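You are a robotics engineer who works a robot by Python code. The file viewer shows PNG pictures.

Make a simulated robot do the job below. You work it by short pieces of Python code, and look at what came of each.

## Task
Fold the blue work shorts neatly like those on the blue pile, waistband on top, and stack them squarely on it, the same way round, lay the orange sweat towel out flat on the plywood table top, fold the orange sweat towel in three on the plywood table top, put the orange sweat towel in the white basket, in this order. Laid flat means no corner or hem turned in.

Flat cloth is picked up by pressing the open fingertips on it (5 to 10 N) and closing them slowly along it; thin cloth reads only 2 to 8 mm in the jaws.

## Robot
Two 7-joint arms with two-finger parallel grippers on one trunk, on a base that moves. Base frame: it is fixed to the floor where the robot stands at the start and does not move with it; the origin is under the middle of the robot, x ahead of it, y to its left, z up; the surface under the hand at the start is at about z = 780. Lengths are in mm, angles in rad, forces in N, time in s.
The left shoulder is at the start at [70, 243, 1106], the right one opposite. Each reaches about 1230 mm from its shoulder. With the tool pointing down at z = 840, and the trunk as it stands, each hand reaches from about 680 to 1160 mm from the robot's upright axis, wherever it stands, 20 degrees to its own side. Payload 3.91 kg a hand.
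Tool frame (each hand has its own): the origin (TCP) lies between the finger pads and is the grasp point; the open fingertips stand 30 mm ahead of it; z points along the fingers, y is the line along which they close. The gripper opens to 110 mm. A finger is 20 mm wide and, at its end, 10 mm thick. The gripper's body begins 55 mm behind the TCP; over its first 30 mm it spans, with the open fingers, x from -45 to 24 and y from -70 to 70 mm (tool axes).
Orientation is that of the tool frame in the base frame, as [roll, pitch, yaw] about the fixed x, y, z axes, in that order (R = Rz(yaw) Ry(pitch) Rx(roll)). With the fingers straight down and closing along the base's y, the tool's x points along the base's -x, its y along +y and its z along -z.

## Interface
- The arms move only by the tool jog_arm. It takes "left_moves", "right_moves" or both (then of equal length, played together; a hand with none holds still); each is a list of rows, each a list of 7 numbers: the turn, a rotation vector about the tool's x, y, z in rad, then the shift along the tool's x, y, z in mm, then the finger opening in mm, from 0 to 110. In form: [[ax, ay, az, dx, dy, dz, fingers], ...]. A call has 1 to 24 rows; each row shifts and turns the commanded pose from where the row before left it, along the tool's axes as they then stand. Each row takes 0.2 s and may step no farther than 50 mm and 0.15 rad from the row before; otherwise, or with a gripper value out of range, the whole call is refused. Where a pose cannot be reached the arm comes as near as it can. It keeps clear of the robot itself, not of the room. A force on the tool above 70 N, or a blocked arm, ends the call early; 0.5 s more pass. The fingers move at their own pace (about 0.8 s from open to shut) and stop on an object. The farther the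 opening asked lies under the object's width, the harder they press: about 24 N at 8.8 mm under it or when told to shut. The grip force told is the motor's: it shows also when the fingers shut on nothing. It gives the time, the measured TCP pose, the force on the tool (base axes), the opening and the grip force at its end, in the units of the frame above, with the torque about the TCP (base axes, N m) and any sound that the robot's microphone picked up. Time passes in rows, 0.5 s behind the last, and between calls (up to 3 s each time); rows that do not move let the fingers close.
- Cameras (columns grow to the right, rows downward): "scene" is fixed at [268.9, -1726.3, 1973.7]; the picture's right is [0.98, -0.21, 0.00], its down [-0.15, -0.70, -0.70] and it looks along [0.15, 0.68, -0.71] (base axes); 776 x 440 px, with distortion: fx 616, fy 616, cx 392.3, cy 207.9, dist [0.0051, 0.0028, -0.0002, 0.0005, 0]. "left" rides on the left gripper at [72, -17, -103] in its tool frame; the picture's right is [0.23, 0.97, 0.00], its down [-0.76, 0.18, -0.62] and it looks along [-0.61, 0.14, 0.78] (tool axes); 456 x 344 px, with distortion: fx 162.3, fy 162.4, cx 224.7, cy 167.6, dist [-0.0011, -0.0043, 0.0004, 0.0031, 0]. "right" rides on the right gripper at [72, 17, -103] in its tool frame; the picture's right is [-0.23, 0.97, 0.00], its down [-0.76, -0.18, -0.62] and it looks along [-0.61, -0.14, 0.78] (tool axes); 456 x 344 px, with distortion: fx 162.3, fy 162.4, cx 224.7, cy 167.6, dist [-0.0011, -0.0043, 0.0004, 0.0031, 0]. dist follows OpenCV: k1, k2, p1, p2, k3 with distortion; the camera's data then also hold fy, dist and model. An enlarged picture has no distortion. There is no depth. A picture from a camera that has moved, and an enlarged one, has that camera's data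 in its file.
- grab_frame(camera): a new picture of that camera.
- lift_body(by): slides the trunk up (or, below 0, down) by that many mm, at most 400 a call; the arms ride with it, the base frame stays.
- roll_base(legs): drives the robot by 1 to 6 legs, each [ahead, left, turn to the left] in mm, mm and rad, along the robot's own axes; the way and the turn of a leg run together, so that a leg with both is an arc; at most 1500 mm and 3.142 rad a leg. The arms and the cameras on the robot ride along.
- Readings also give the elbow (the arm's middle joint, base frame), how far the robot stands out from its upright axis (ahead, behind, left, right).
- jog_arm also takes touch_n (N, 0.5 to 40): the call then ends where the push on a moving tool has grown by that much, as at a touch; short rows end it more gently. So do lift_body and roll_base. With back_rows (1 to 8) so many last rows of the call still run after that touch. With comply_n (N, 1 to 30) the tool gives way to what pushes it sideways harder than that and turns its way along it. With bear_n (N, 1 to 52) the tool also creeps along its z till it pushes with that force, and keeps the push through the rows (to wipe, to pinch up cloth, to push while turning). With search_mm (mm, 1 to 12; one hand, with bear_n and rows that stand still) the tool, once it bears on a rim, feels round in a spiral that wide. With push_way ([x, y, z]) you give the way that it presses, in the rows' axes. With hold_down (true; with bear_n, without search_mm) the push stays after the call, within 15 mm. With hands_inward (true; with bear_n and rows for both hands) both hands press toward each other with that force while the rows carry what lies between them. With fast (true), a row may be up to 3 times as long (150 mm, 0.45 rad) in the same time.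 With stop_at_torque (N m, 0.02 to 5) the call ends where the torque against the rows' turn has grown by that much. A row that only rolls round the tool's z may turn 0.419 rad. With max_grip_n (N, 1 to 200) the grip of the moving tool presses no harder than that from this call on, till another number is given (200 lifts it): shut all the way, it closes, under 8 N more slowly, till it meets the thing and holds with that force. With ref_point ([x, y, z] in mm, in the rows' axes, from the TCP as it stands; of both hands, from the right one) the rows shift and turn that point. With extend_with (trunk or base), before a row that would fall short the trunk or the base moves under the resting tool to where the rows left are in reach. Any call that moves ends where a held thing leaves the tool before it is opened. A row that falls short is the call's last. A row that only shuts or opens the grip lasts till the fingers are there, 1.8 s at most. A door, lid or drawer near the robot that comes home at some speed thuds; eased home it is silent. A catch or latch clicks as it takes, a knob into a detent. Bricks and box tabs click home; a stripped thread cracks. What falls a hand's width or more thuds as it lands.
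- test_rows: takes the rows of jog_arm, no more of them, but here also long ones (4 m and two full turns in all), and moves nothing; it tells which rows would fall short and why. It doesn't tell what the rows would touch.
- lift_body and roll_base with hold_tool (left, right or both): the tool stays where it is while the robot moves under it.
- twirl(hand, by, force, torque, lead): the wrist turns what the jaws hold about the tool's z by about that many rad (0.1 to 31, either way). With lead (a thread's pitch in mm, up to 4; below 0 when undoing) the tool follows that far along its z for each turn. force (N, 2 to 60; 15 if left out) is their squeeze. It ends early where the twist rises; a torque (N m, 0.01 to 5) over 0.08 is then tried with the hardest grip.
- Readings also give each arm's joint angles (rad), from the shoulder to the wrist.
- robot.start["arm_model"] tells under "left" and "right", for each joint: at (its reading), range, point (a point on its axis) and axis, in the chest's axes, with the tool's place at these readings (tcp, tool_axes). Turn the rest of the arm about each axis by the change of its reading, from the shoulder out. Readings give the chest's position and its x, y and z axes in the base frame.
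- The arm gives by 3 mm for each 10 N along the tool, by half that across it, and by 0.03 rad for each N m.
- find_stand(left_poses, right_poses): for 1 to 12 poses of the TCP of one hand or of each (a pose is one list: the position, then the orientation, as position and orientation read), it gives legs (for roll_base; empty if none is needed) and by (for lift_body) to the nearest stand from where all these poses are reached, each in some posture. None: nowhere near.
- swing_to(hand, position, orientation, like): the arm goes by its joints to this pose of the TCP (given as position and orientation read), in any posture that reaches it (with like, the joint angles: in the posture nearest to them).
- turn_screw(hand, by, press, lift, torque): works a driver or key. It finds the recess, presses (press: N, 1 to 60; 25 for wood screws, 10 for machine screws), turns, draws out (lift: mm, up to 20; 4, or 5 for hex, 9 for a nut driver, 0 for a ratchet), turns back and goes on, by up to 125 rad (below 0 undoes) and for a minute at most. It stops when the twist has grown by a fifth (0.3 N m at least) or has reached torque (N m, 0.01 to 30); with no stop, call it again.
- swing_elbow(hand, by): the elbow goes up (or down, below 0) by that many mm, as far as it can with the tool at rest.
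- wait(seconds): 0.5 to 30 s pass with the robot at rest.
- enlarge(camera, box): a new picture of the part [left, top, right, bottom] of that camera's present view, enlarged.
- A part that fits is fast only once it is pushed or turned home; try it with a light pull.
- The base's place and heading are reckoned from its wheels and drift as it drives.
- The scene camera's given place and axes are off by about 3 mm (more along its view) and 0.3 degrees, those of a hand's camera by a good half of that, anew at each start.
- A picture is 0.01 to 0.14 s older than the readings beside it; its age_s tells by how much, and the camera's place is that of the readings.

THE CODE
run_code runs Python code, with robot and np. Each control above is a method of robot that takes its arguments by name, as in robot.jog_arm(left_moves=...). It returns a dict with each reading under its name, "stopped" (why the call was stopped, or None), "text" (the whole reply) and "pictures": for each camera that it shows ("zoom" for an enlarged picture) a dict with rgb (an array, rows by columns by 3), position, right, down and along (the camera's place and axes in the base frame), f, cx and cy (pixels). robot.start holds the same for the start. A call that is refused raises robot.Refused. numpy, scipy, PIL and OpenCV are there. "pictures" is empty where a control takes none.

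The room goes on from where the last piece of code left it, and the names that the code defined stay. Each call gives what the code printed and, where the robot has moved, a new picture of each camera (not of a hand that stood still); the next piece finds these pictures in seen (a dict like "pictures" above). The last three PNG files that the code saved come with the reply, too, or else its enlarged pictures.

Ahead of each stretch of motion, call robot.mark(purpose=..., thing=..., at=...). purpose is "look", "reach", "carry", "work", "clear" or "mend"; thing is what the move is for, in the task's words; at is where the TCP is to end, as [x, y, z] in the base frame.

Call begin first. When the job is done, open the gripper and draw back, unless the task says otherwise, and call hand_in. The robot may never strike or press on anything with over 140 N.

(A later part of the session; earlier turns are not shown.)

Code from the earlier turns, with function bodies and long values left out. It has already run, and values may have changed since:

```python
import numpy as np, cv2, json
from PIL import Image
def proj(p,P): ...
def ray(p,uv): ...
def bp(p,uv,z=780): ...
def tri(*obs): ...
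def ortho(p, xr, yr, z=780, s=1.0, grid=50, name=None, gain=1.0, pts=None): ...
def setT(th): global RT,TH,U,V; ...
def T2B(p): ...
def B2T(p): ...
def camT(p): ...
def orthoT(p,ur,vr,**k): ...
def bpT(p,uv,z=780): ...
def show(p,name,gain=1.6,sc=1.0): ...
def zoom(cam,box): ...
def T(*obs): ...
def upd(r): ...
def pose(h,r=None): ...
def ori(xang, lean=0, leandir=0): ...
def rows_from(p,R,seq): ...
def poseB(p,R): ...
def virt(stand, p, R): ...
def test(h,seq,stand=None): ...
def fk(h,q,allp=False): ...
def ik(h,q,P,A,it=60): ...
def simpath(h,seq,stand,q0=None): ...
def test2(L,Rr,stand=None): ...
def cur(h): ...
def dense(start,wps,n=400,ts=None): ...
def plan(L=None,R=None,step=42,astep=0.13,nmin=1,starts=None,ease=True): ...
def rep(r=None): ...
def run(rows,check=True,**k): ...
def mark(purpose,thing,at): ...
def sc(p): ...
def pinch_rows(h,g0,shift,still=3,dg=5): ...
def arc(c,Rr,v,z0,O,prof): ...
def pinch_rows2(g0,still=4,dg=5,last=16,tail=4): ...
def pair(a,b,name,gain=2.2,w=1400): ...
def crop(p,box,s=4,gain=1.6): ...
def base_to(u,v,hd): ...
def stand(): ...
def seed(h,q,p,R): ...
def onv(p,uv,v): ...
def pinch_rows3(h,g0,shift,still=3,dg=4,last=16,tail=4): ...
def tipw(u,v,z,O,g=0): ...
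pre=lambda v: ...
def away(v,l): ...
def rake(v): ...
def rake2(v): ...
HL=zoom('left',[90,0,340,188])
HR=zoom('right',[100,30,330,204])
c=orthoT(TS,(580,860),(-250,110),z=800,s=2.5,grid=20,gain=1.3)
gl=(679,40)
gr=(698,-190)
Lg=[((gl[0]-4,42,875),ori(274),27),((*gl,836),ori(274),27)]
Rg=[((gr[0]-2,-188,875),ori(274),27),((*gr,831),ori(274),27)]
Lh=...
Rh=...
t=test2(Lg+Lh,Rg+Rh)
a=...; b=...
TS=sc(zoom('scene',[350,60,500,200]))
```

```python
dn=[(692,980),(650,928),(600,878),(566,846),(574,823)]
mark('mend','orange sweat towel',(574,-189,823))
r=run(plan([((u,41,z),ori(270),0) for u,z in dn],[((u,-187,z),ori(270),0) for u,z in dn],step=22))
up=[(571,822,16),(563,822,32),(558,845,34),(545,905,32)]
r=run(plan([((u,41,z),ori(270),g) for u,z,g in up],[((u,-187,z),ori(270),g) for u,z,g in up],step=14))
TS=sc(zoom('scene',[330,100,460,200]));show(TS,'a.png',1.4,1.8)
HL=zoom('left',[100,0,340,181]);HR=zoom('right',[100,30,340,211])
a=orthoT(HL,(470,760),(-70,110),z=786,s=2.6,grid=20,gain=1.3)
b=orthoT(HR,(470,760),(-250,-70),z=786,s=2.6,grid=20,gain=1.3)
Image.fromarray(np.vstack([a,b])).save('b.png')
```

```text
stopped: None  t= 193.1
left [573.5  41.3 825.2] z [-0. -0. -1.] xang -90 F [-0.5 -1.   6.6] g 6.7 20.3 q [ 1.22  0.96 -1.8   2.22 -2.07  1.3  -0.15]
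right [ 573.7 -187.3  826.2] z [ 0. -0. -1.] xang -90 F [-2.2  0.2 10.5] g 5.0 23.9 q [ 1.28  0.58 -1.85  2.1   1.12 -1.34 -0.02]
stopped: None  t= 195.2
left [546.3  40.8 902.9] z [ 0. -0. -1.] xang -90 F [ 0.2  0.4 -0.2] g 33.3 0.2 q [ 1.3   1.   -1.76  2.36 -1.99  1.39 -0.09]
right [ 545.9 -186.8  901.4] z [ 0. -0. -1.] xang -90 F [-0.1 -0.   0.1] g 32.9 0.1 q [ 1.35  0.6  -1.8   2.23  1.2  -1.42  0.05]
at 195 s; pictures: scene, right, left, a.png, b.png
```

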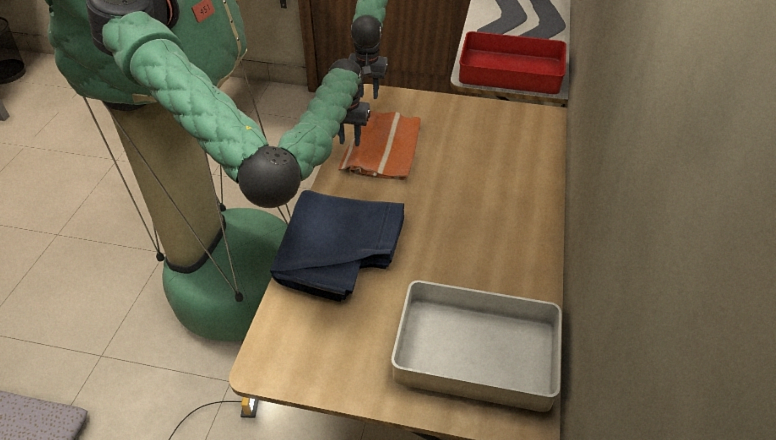

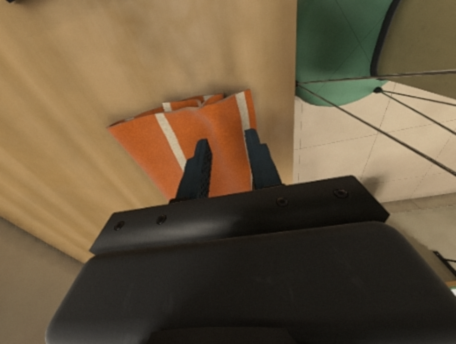

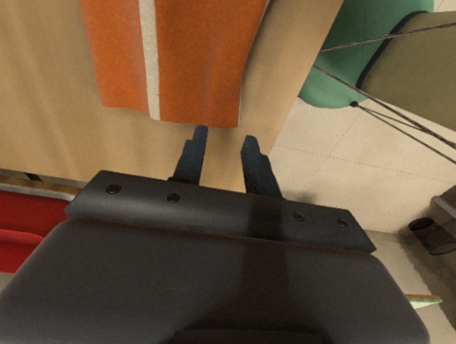

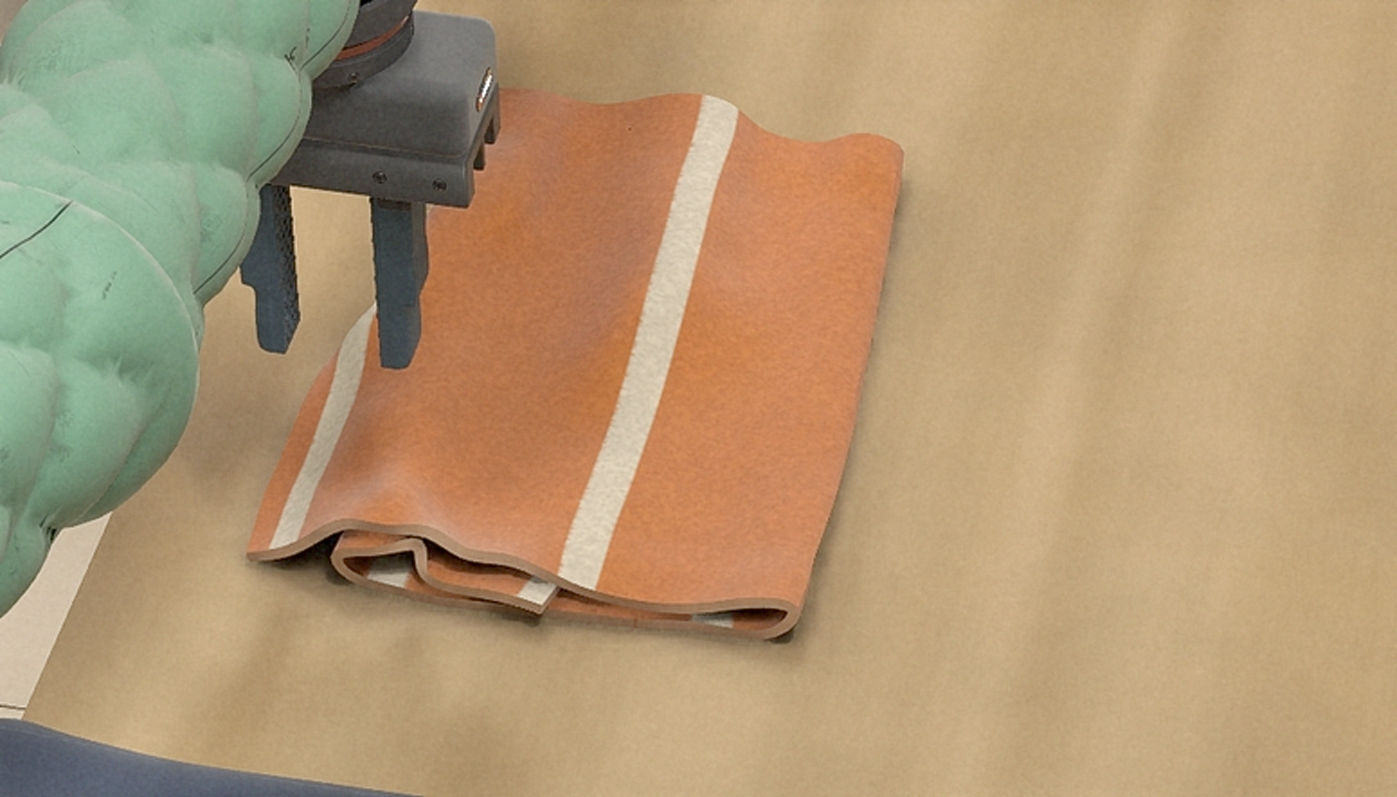

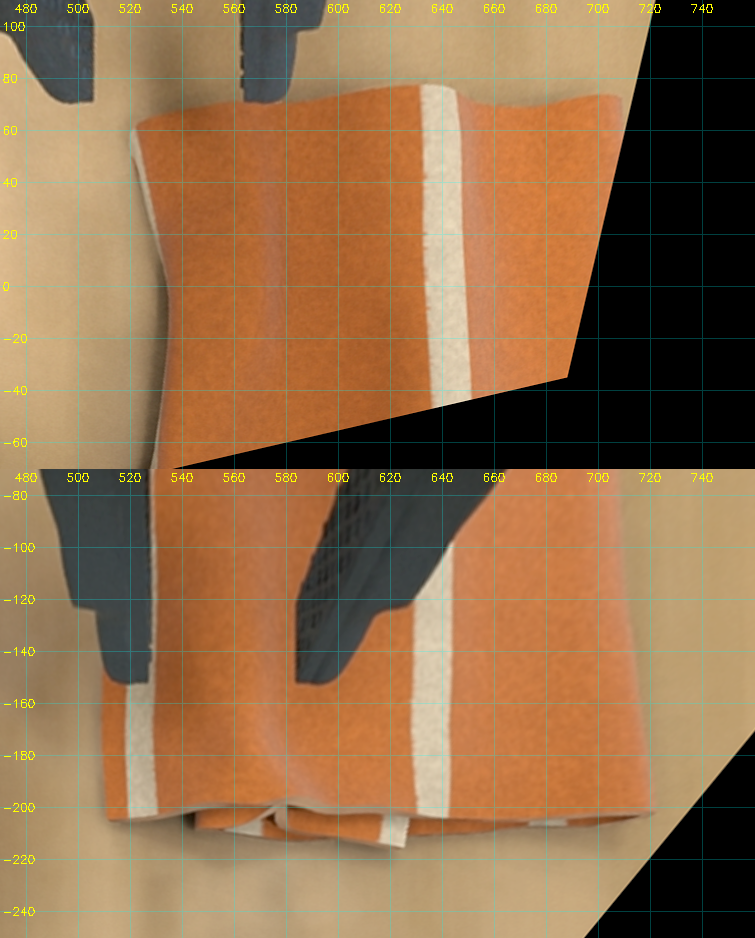

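```python
rep()
print(stand())
S=robot.grab_frame(camera='scene')['pictures']['scene']
PL=robot.grab_frame(camera='left')['pictures']['left']
PR=robot.grab_frame(camera='right')['pictures']['right']
show(S,'s.png',1.3,1.8)
zl=zoom('left',(60,60,400,316)); zr=zoom('right',(60,60,400,316))
pair(zl,zr,'p.png',gain=1.8,w=1600)
```

```text
stopped: None  t= 195.2
left [546.3  40.8 902.9] z [ 0. -0. -1.] xang -90 F [ 0.2  0.4 -0.2] g 33.3 0.2 q [ 1.3   1.   -1.76  2.36 -1.99  1.39 -0.09]
right [ 545.9 -186.8  901.4] z [ 0. -0. -1.] xang -90 F [-0.1 -0.   0.1] g 32.9 0.1 q [ 1.35  0.6  -1.8   2.23  1.2  -1.42  0.05]
[  37.5 -130.7   -3.8]
at 195 s; pictures: s.png, p.png
```

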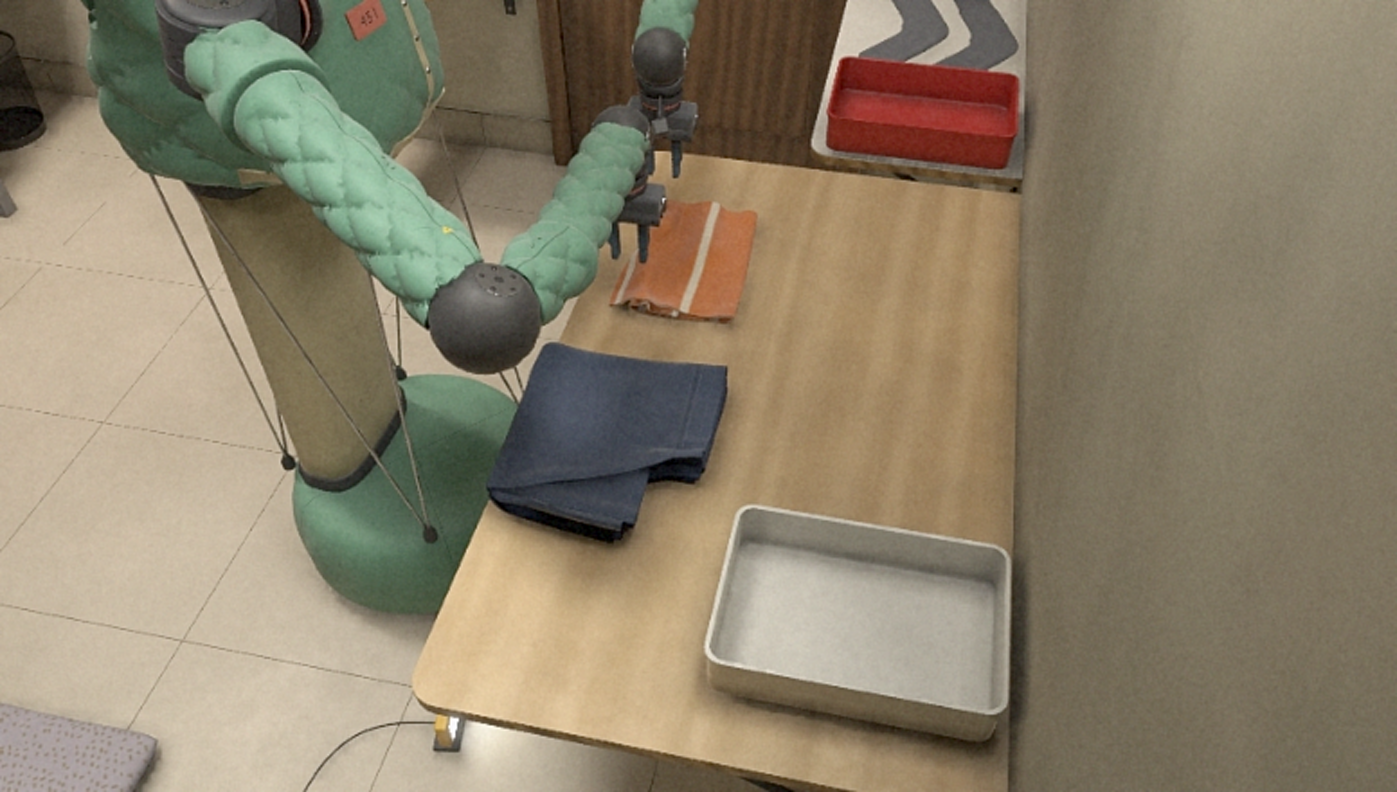

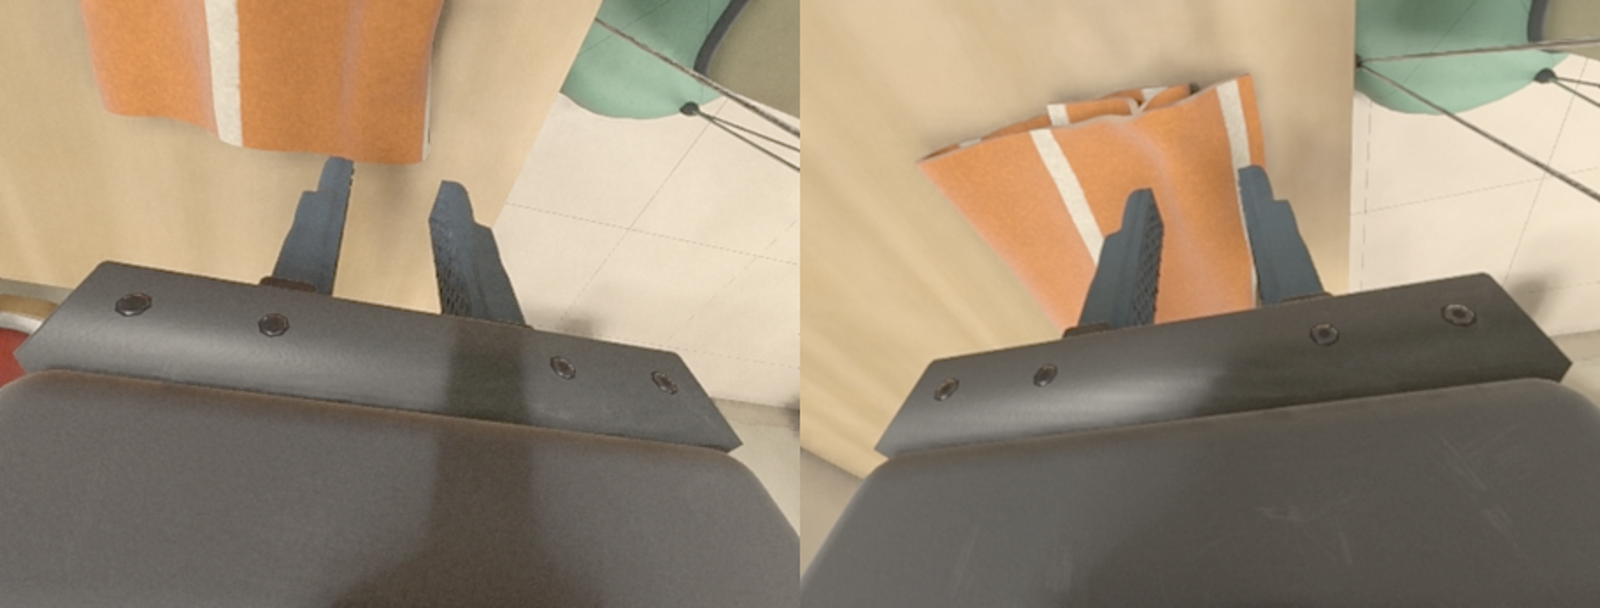

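```python
zs=zoom('scene',(325,100,445,190)); show(zs,'zs.png',1.3,1.5)
zl=zoom('left',(150,0,300,150)); zr=zoom('right',(180,70,300,190))
pair(zl,zr,'p.png',gain=1.5,w=1600)
a=orthoT(PL,(480,740),(-230,100),z=785,s=2.5,grid=20,gain=1.5); b=orthoT(PR,(480,740),(-230,100),z=785,s=2.5,grid=20,gain=1.5)
Image.fromarray(np.hstack([a,b])).save('o.png')
```

```text
at 195 s; pictures: zs.png, p.png, o.png
```

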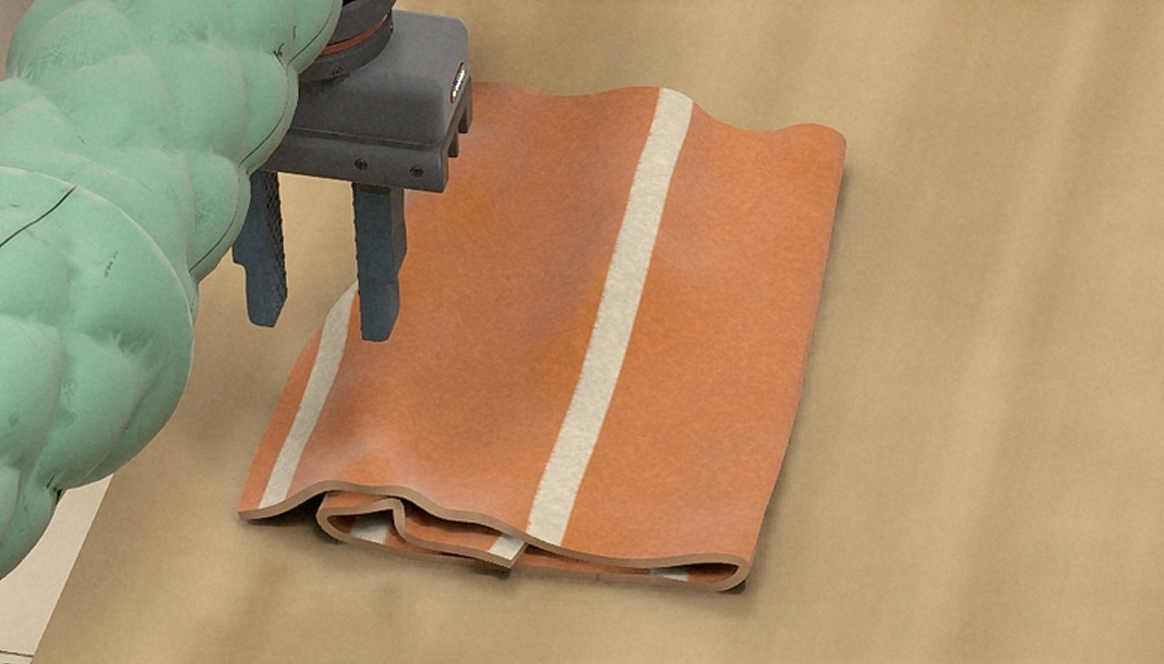

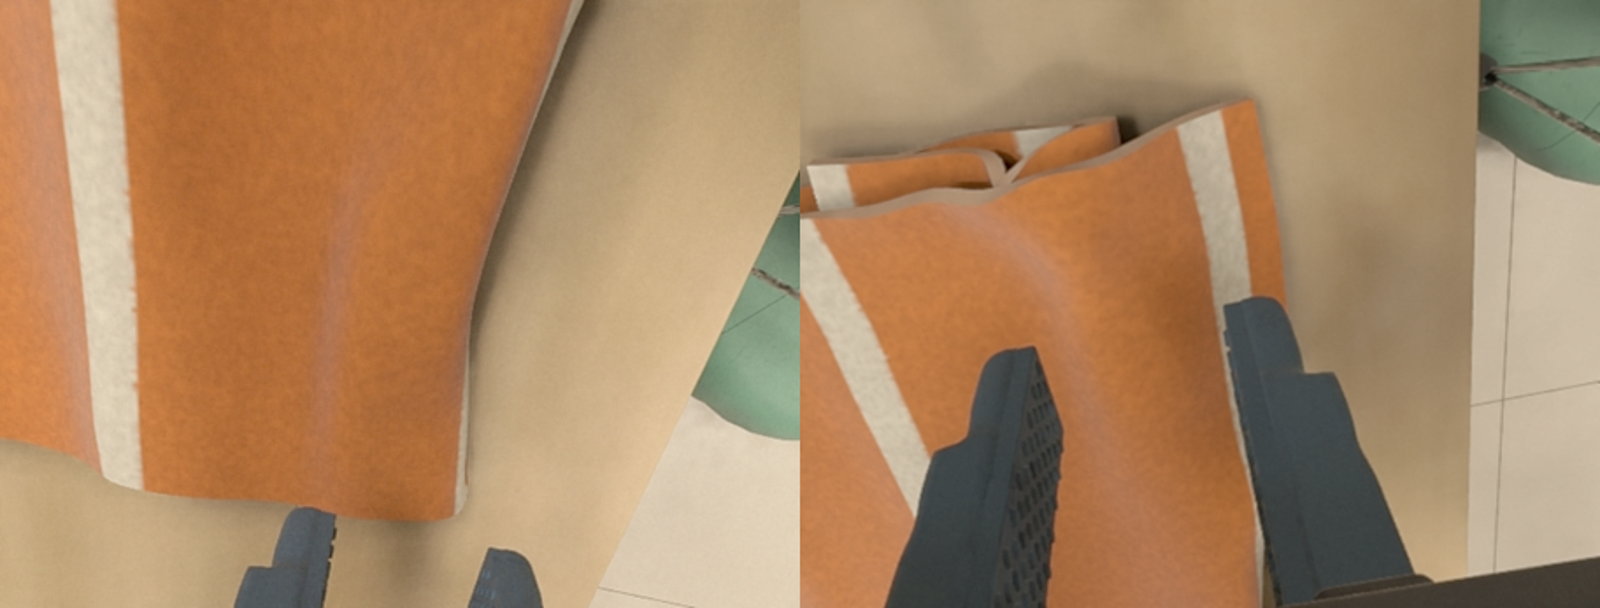

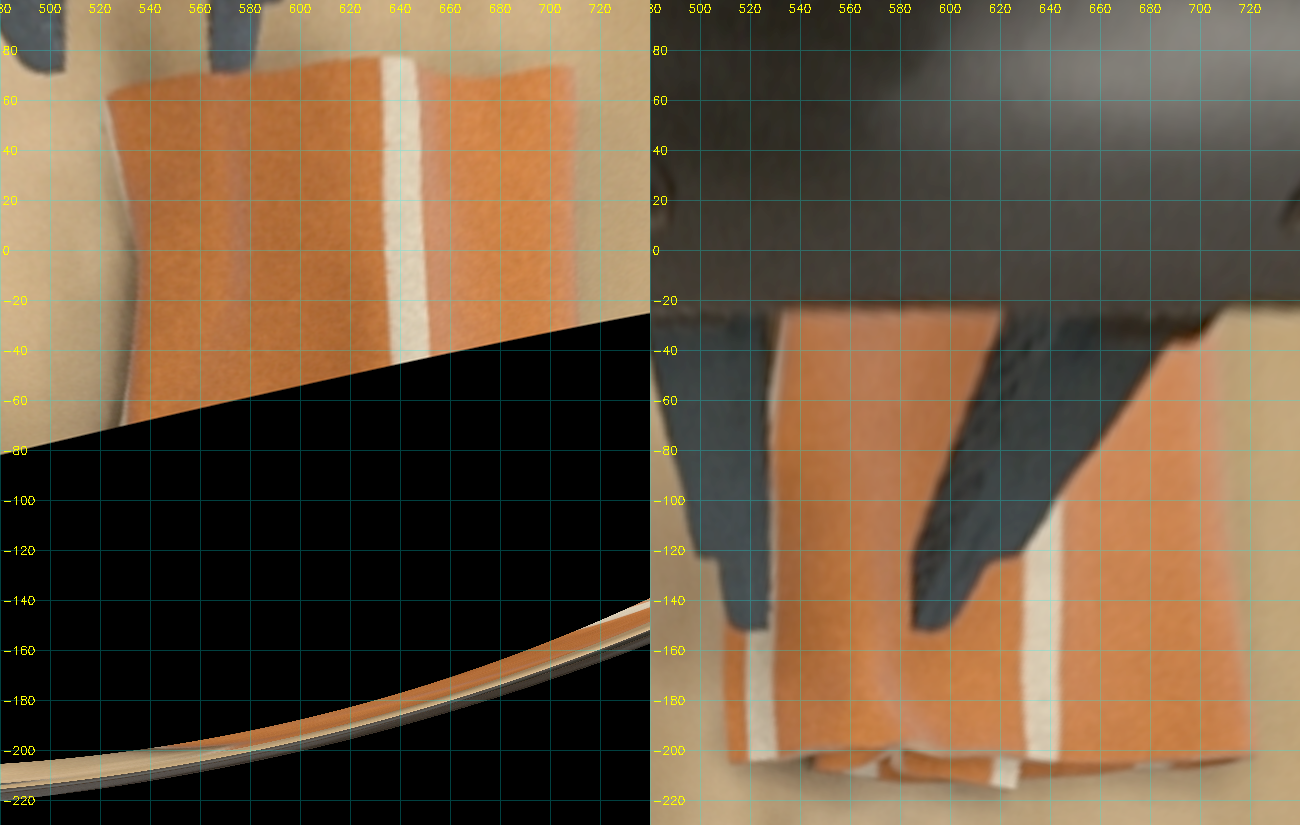

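```python
O5=ori(270,5,0)
L=[tipw(521,46,818,O5,28)]; Rr=[tipw(524,-189,812,O5,28)]
mark('mend','orange sweat towel',L[-1][0])
r=run(plan(L,Rr,step=25))
PL2=r['pictures']['left']; PR2=r['pictures']['right']
zl=zoom('left',(150,60,330,240)); zr=zoom('right',(130,60,310,240))
pair(zl,zr,'p.png',gain=1.5,w=1600)
a=orthoT(PL2,(480,640),(-40,100),z=785,s=4,grid=20,gain=1.5); b=orthoT(PR2,(480,640),(-240,-100),z=785,s=4,grid=20,gain=1.5)
Image.fromarray(np.hstack([a,b])).save('o.png')
```

```text
stopped: None  t= 196.8
left [518.   46.6 847.7] z [ 0.09  0.   -1.  ] xang -90 F [0.2 0.2 0.4] g 27.4 0.1 q [ 1.22  1.   -1.84  2.38 -2.22  1.34 -0.01]
right [ 521.1 -188.8  842.2] z [ 0.08  0.   -1.  ] xang -90 F [-0.1 -0.   0.3] g 27.0 0.1 q [ 1.28  0.59 -1.88  2.25  0.99 -1.38  0.12]
Traceback (most recent call last):
  File "code92", line 5, in <module>
    PL2=r['pictures']['left']; PR2=r['pictures']['right']
        ~~~~~~~~~~~~~^^^^^^^^
KeyError: 'left'
at 197 s; pictures: scene, right, left
```

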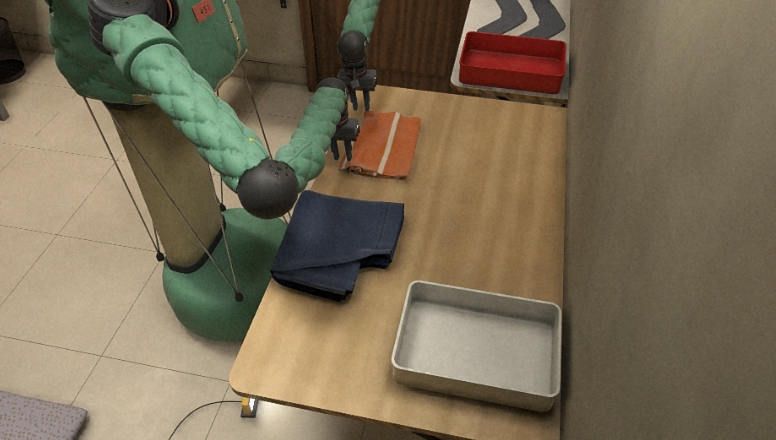

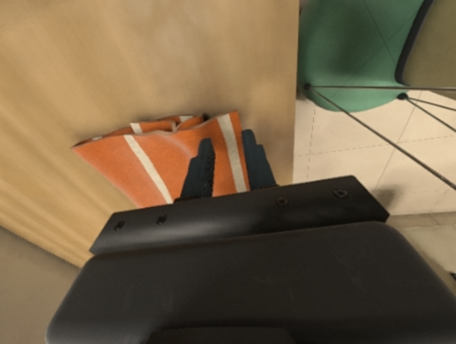

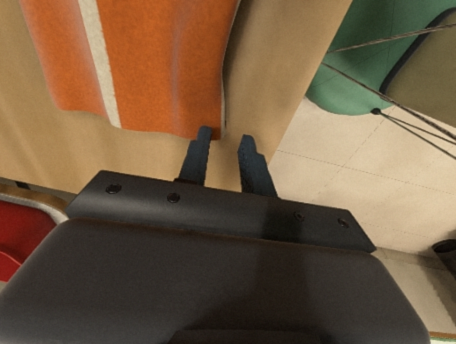

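```python
PL2=seen['left']; PR2=seen['right']
zl=zoom('left',(150,60,290,200)); zr=zoom('right',(150,70,290,210))
pair(zl,zr,'p.png',gain=1.5,w=1600)
a=orthoT(zl,(480,600),(-20,100),z=785,s=5,grid=20,gain=1.5); b=orthoT(zr,(480,600),(-240,-120),z=785,s=5,grid=20,gain=1.5)
Image.fromarray(np.hstack([a,b])).save('o.png')
zs=zoom('scene',(325,100,445,190)); show(zs,'zs.png',1.3,1.5)
```

```text
at 197 s; pictures: p.png, o.png, zs.png
```

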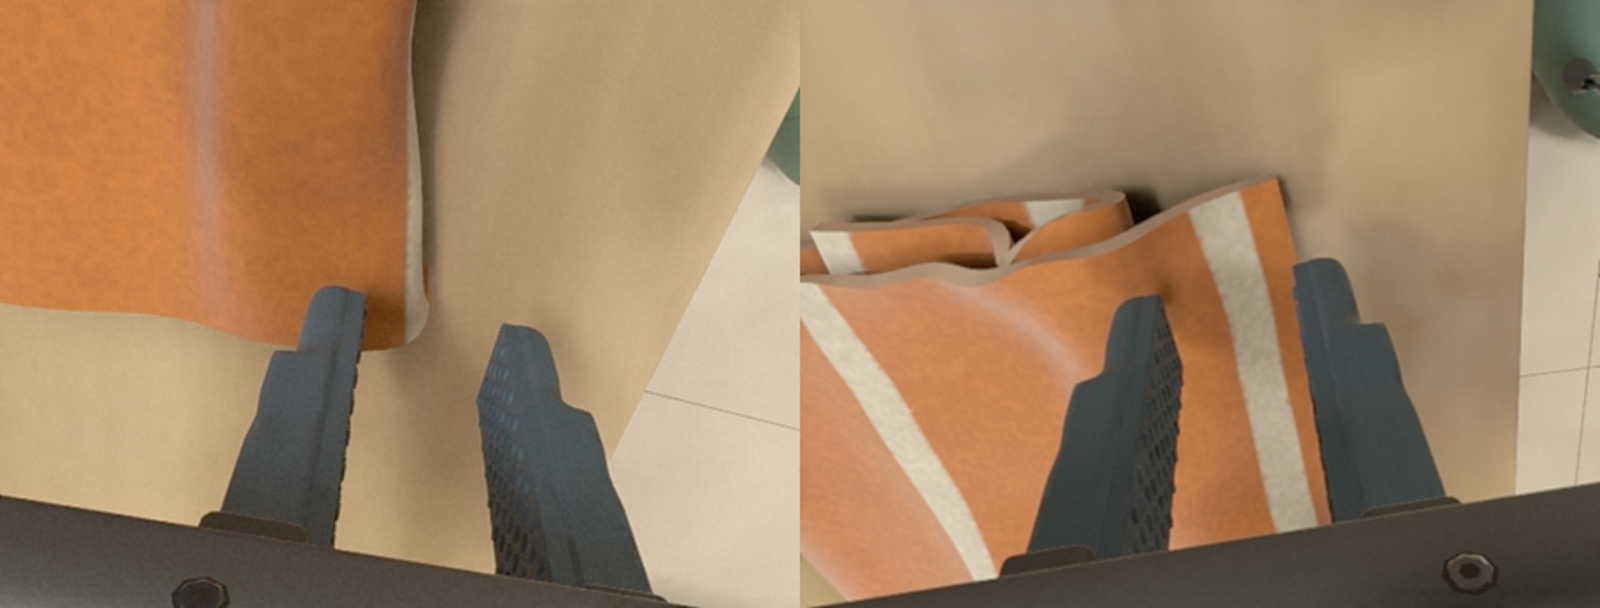

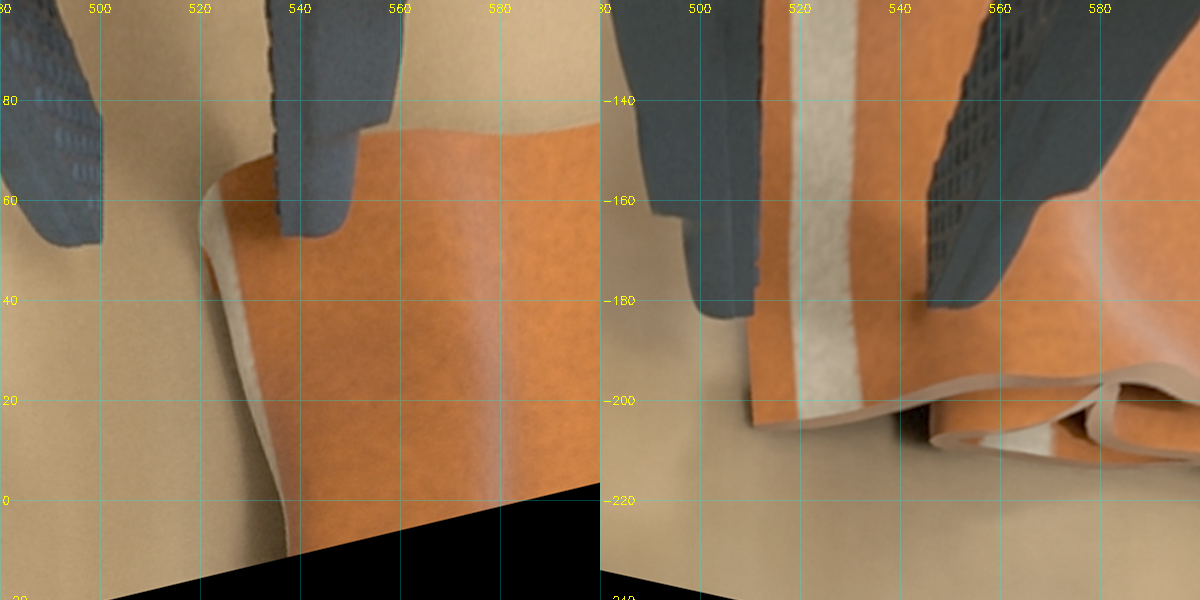

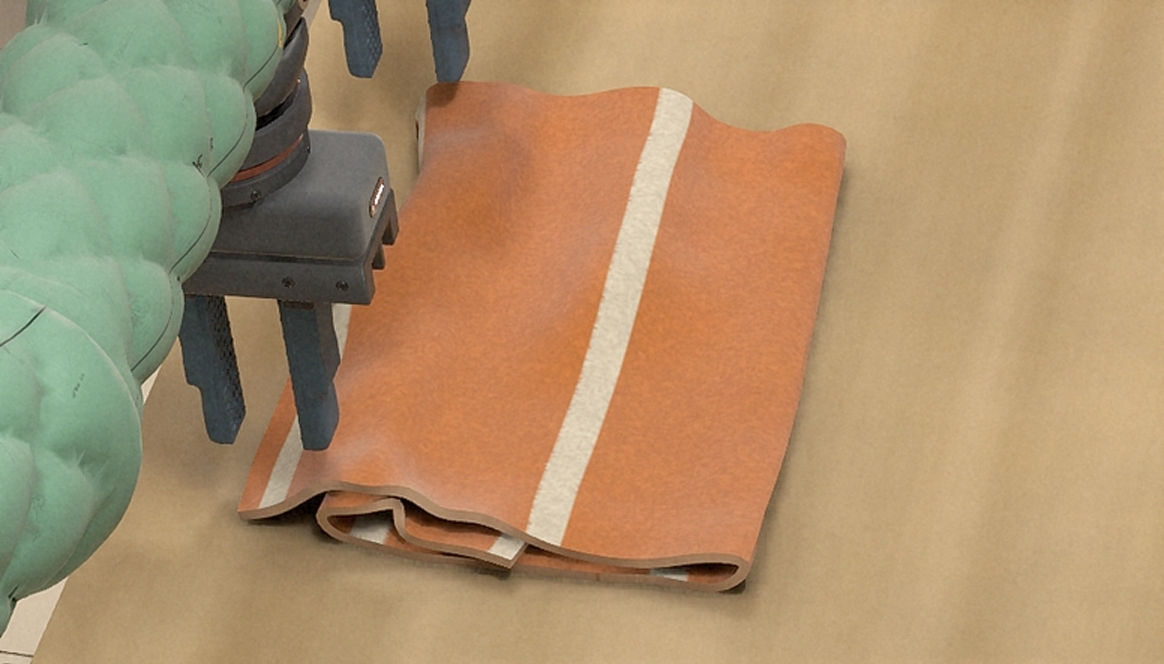

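```python
L=[tipw(522,45,788,O5,28)]; Rr=[tipw(525,-189,787,O5,28)]
mark('mend','orange sweat towel',L[-1][0])
r=run(plan(L,Rr,step=14))
rows={'left_moves':pinch_rows3('left',28,(8,0,0)),'right_moves':pinch_rows3('right',28,(8,0,0))}
r=run(rows,check=False,bear_n=7)
zl=zoom('left',(150,60,290,200)); zr=zoom('right',(150,70,290,210))
pair(zl,zr,'p.png',gain=1.5,w=1600)
zs=zoom('scene',(325,100,445,190)); show(zs,'zs.png',1.3,1.5)
```

```text
stopped: None  t= 198.3
left [519.2  44.7 818.2] z [ 0.09 -0.   -1.  ] xang -90 F [0.3 0.6 1.3] g 27.4 0.0 q [ 1.17  0.99 -1.85  2.34 -2.28  1.31 -0.01]
right [ 522.9 -189.3  817.3] z [ 0.09 -0.   -1.  ] xang -90 F [-0.2  0.2  0.8] g 26.8 0.1 q [ 1.25  0.59 -1.9   2.22  0.95 -1.36  0.12]
stopped: None  t= 200.7
left [527.3  44.6 816. ] z [ 0.09 -0.   -1.  ] xang -90 F [-1.1  0.6  6.2] g 0.0 15.3 q [ 1.17  0.98 -1.84  2.33 -2.27  1.3  -0.02]
right [ 531.  -189.1  813.4] z [ 0.09  0.   -1.  ] xang -90 F [-2.6 -0.1  7.1] g 0.0 15.2 q [ 1.25  0.59 -1.89  2.2   0.95 -1.35  0.1 ]
at 201 s; pictures: scene, right, left, p.png, zs.png
```

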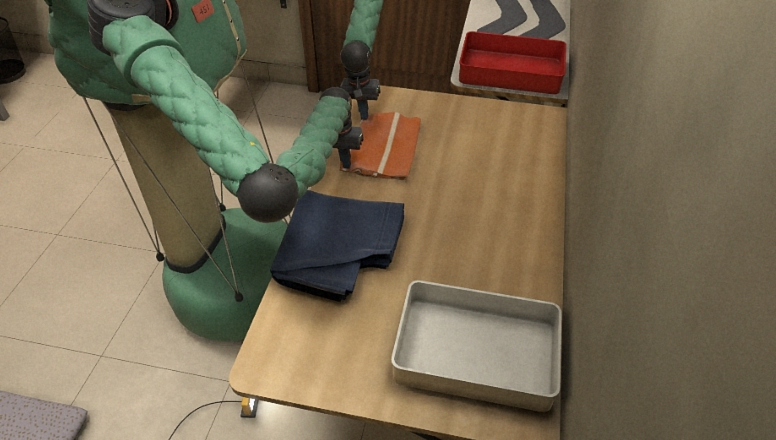

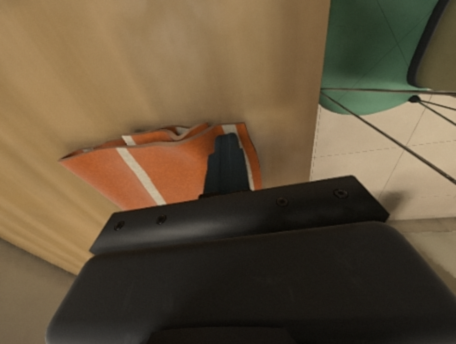

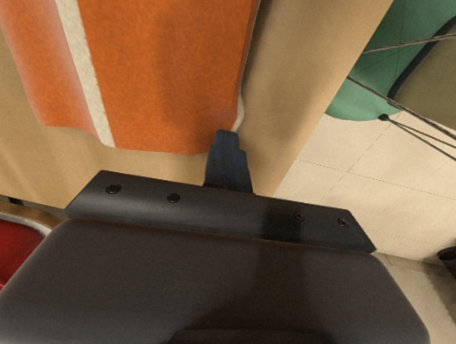

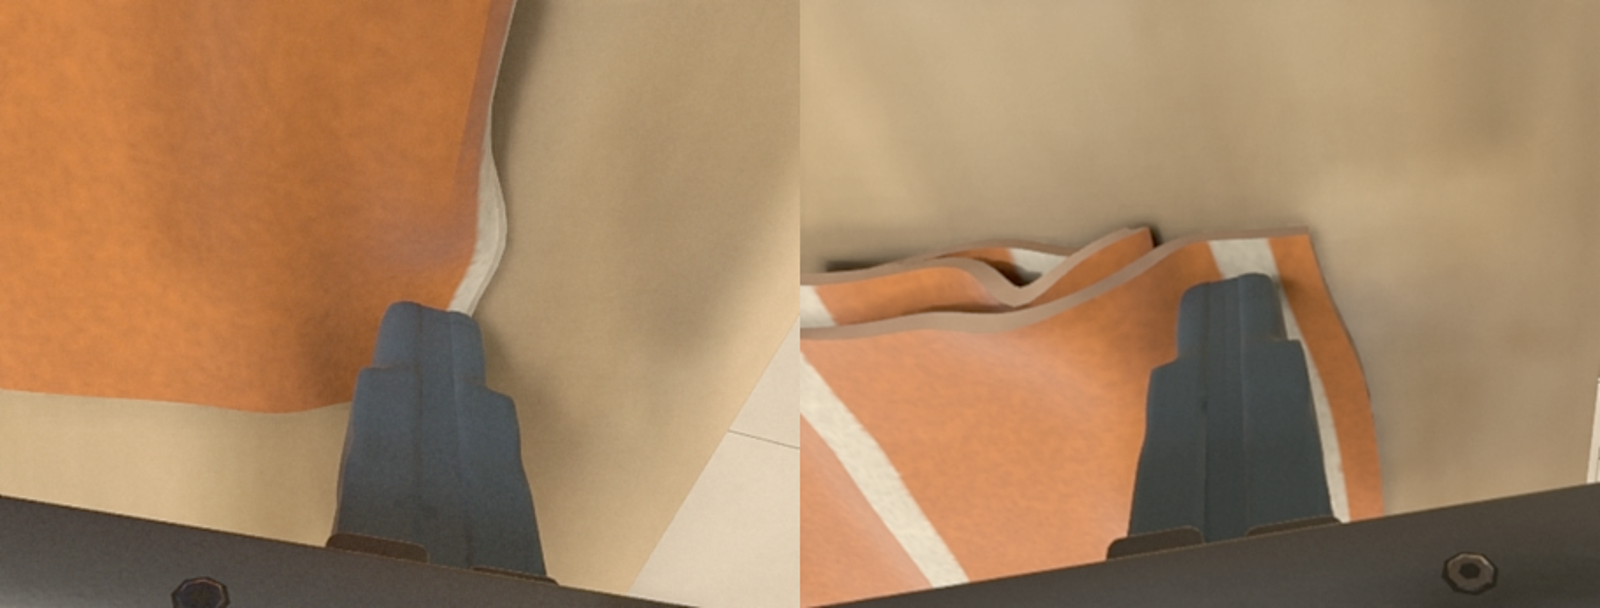

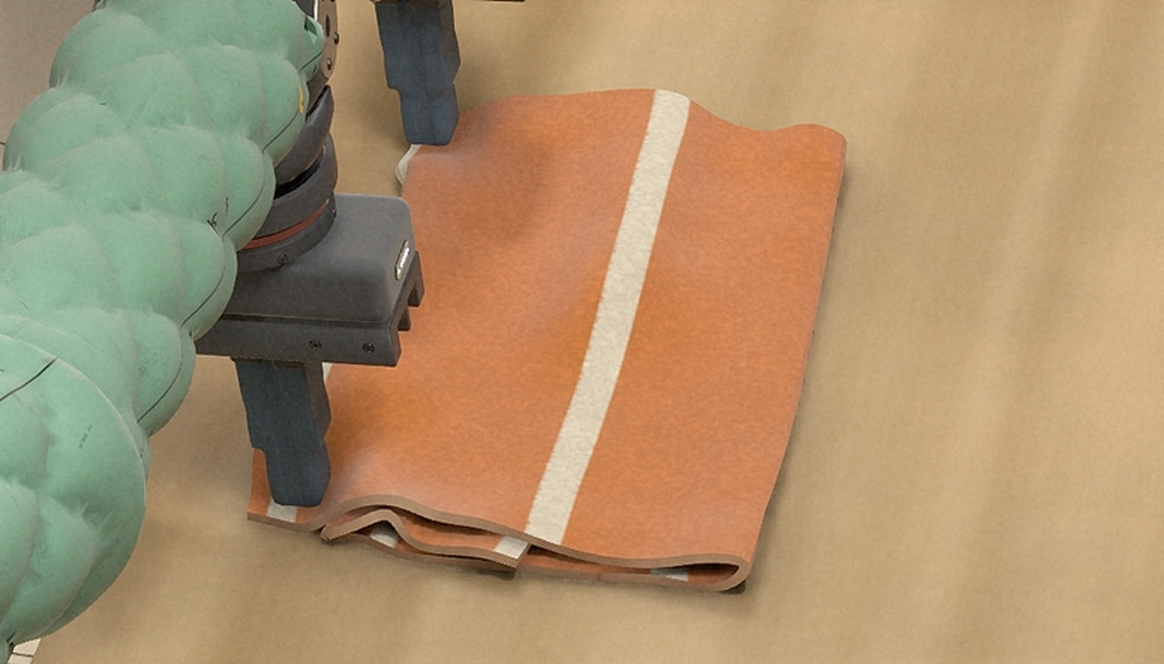

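```python
pl,Rl,_=cur('left'); pr,Rrr,_=cur('right')
rows={'left_moves':[[0,0,0,*map(float,Rl.T@np.array([-7,0,0])),0]]*5,'right_moves':[[0,0,0,*map(float,Rrr.T@np.array([-6.6,0,0])),0]]*5}
print(robot.test_rows(**rows)['text'][:200])
mark('mend','orange sweat towel',pl+[-35,0,0])
r=run(rows,check=True,bear_n=5)
zl=zoom('left',(130,40,290,200)); zr=zoom('right',(130,60,290,220))
pair(zl,zr,'p.png',gain=1.5,w=1600)
zs=zoom('scene',(315,100,435,190)); show(zs,'zs.png',1.3,1.5)
a=orthoT(zl,(450,610),(-40,100),z=785,s=4,grid=20,gain=1.5); b=orthoT(zr,(450,610),(-240,-100),z=785,s=4,grid=20,gain=1.5)
Image.fromarray(np.hstack([a,b])).save('o.png')
```

```text
every row is in reach
stopped: None  t= 202.1
left [493.4  44.3 816. ] z [ 0.1 -0.  -1. ] xang -90 F [2.1 0.7 6.2] g 0.0 15.8 q [ 1.14  1.   -1.85  2.38 -2.33  1.33  0.03]
right [ 498.9 -189.5  813.1] z [ 0.09  0.   -1.  ] xang -90 F [ 1.7 -0.1  5.7] g 0.0 14.7 q [ 1.23  0.59 -1.91  2.25  0.9  -1.38  0.16]
at 202 s; pictures: scene, right, left, p.png, zs.png, o.png
```

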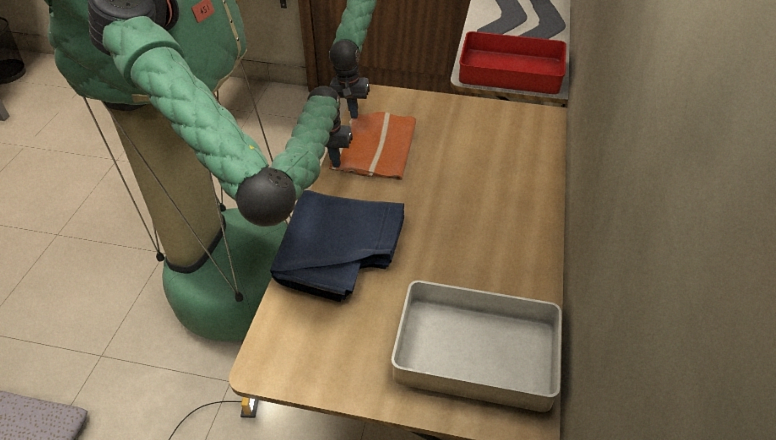

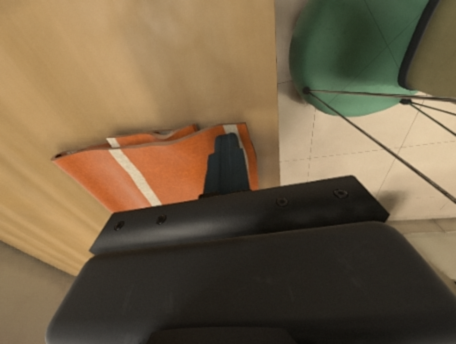

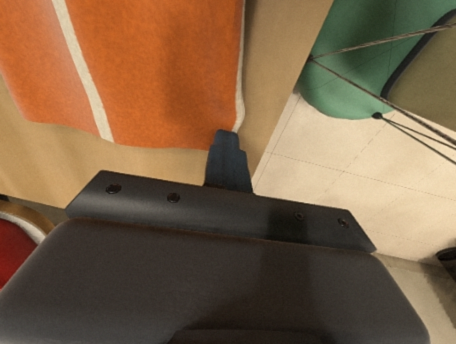

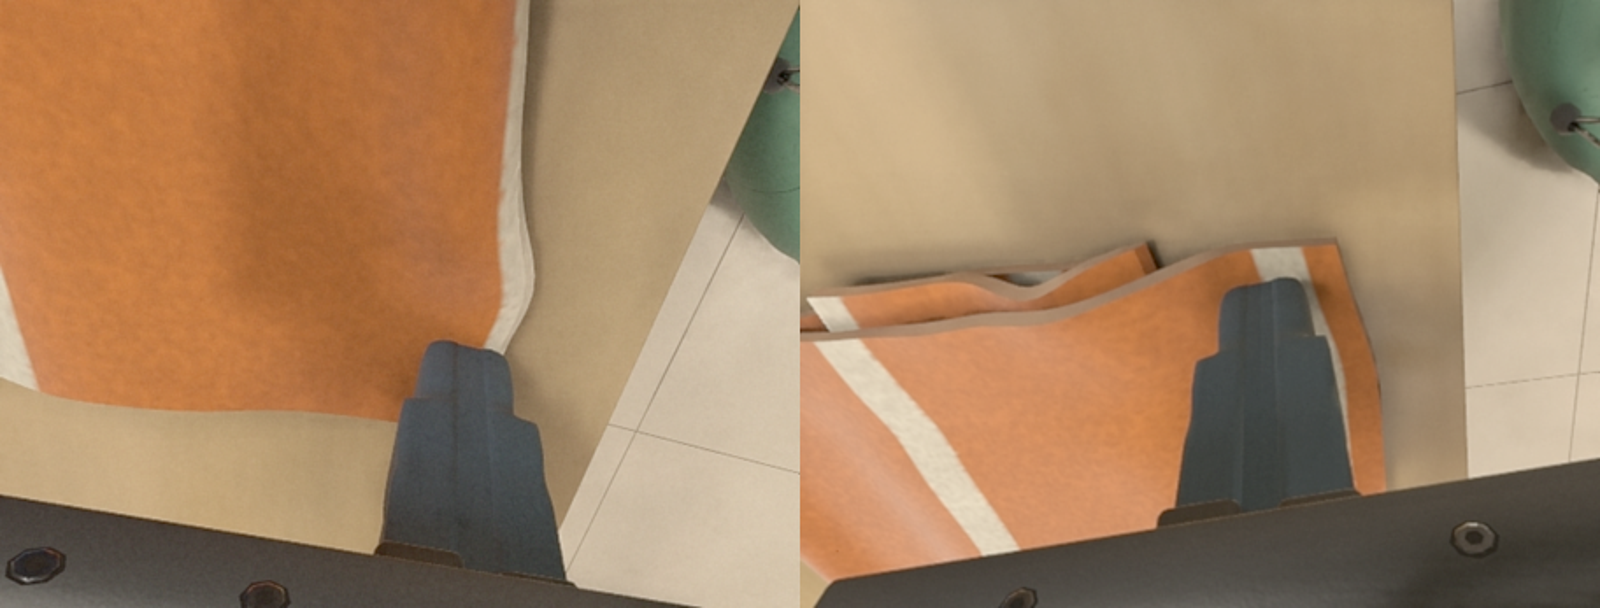

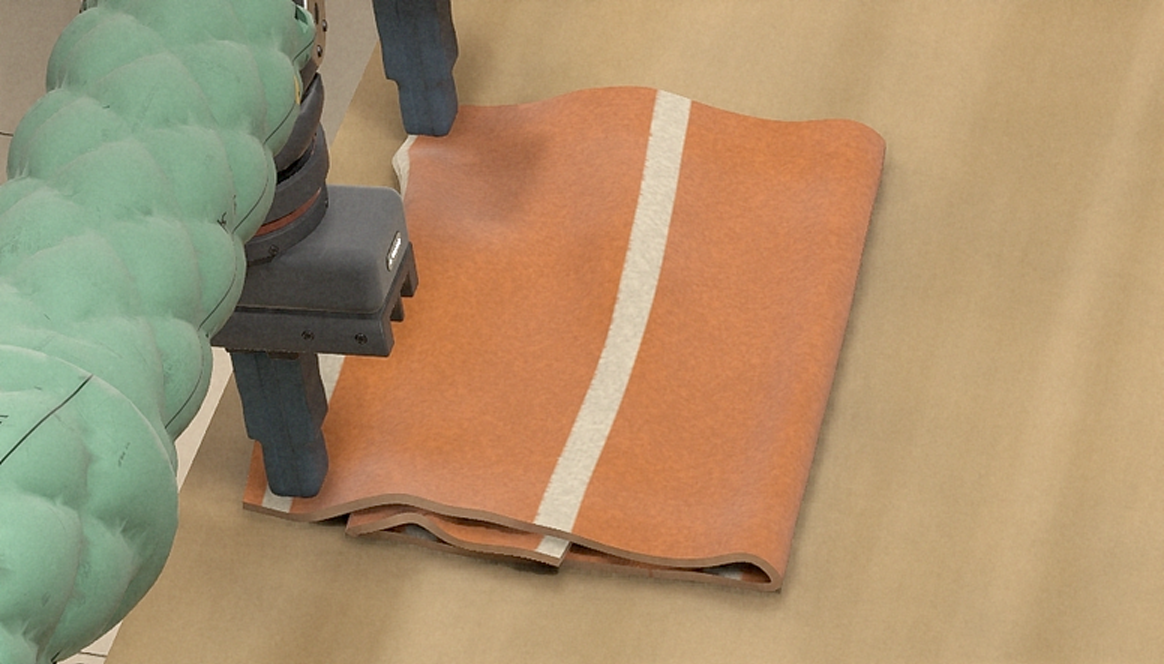

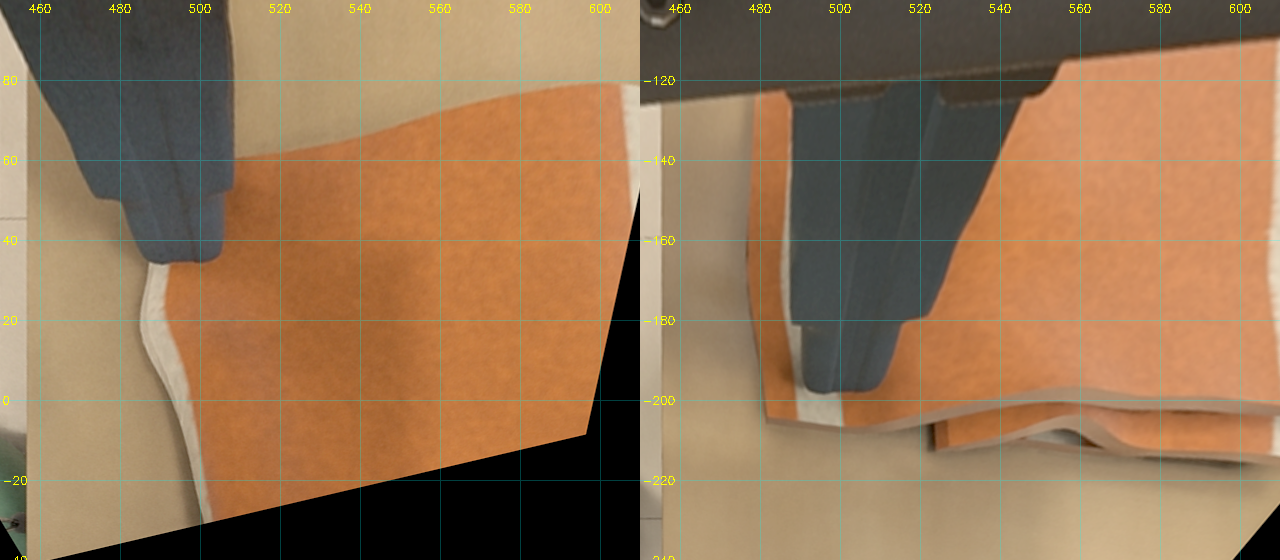

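```python
O0=ori(270); Om=ori(270,-2,0)
pl,Rl,_=cur('left'); pr,Rrr,_=cur('right')
L=[(pl+[0,0,12],Rl,0),tipw(510,43,803,Om,32)]; Rr=[(pr+[0,0,12],Rrr,0),tipw(501,-188,800,O0,31)]
mark('mend','orange sweat towel',L[-1][0])
r=run(plan(L,Rr,step=10))
zl=zoom('left',(130,40,290,200)); zr=zoom('right',(130,60,290,220))
pair(zl,zr,'p.png',gain=1.5,w=1600)
zs=zoom('scene',(315,100,435,190)); show(zs,'zs.png',1.3,1.5)
a=orthoT(zl,(450,610),(-40,100),z=785,s=4,grid=20,gain=1.5); b=orthoT(zr,(450,610),(-240,-100),z=785,s=4,grid=20,gain=1.5)
Image.fromarray(np.hstack([a,b])).save('o.png')
```

```text
stopped: None  t= 203.5
left [510.5  43.6 830.6] z [-0.04  0.   -1.  ] xang -90 F [ 0.1  0.3 -0.1] g 32.0 0.1 q [ 1.18  0.99 -1.81  2.33 -2.09  1.33 -0.08]
right [ 500.7 -187.8  827.7] z [ 0. -0. -1.] xang -90 F [-0.1  0.1  0.3] g 31.1 0.1 q [ 1.25  0.59 -1.87  2.24  1.04 -1.38  0.11]
at 204 s; pictures: scene, right, left, p.png, zs.png, o.png
```

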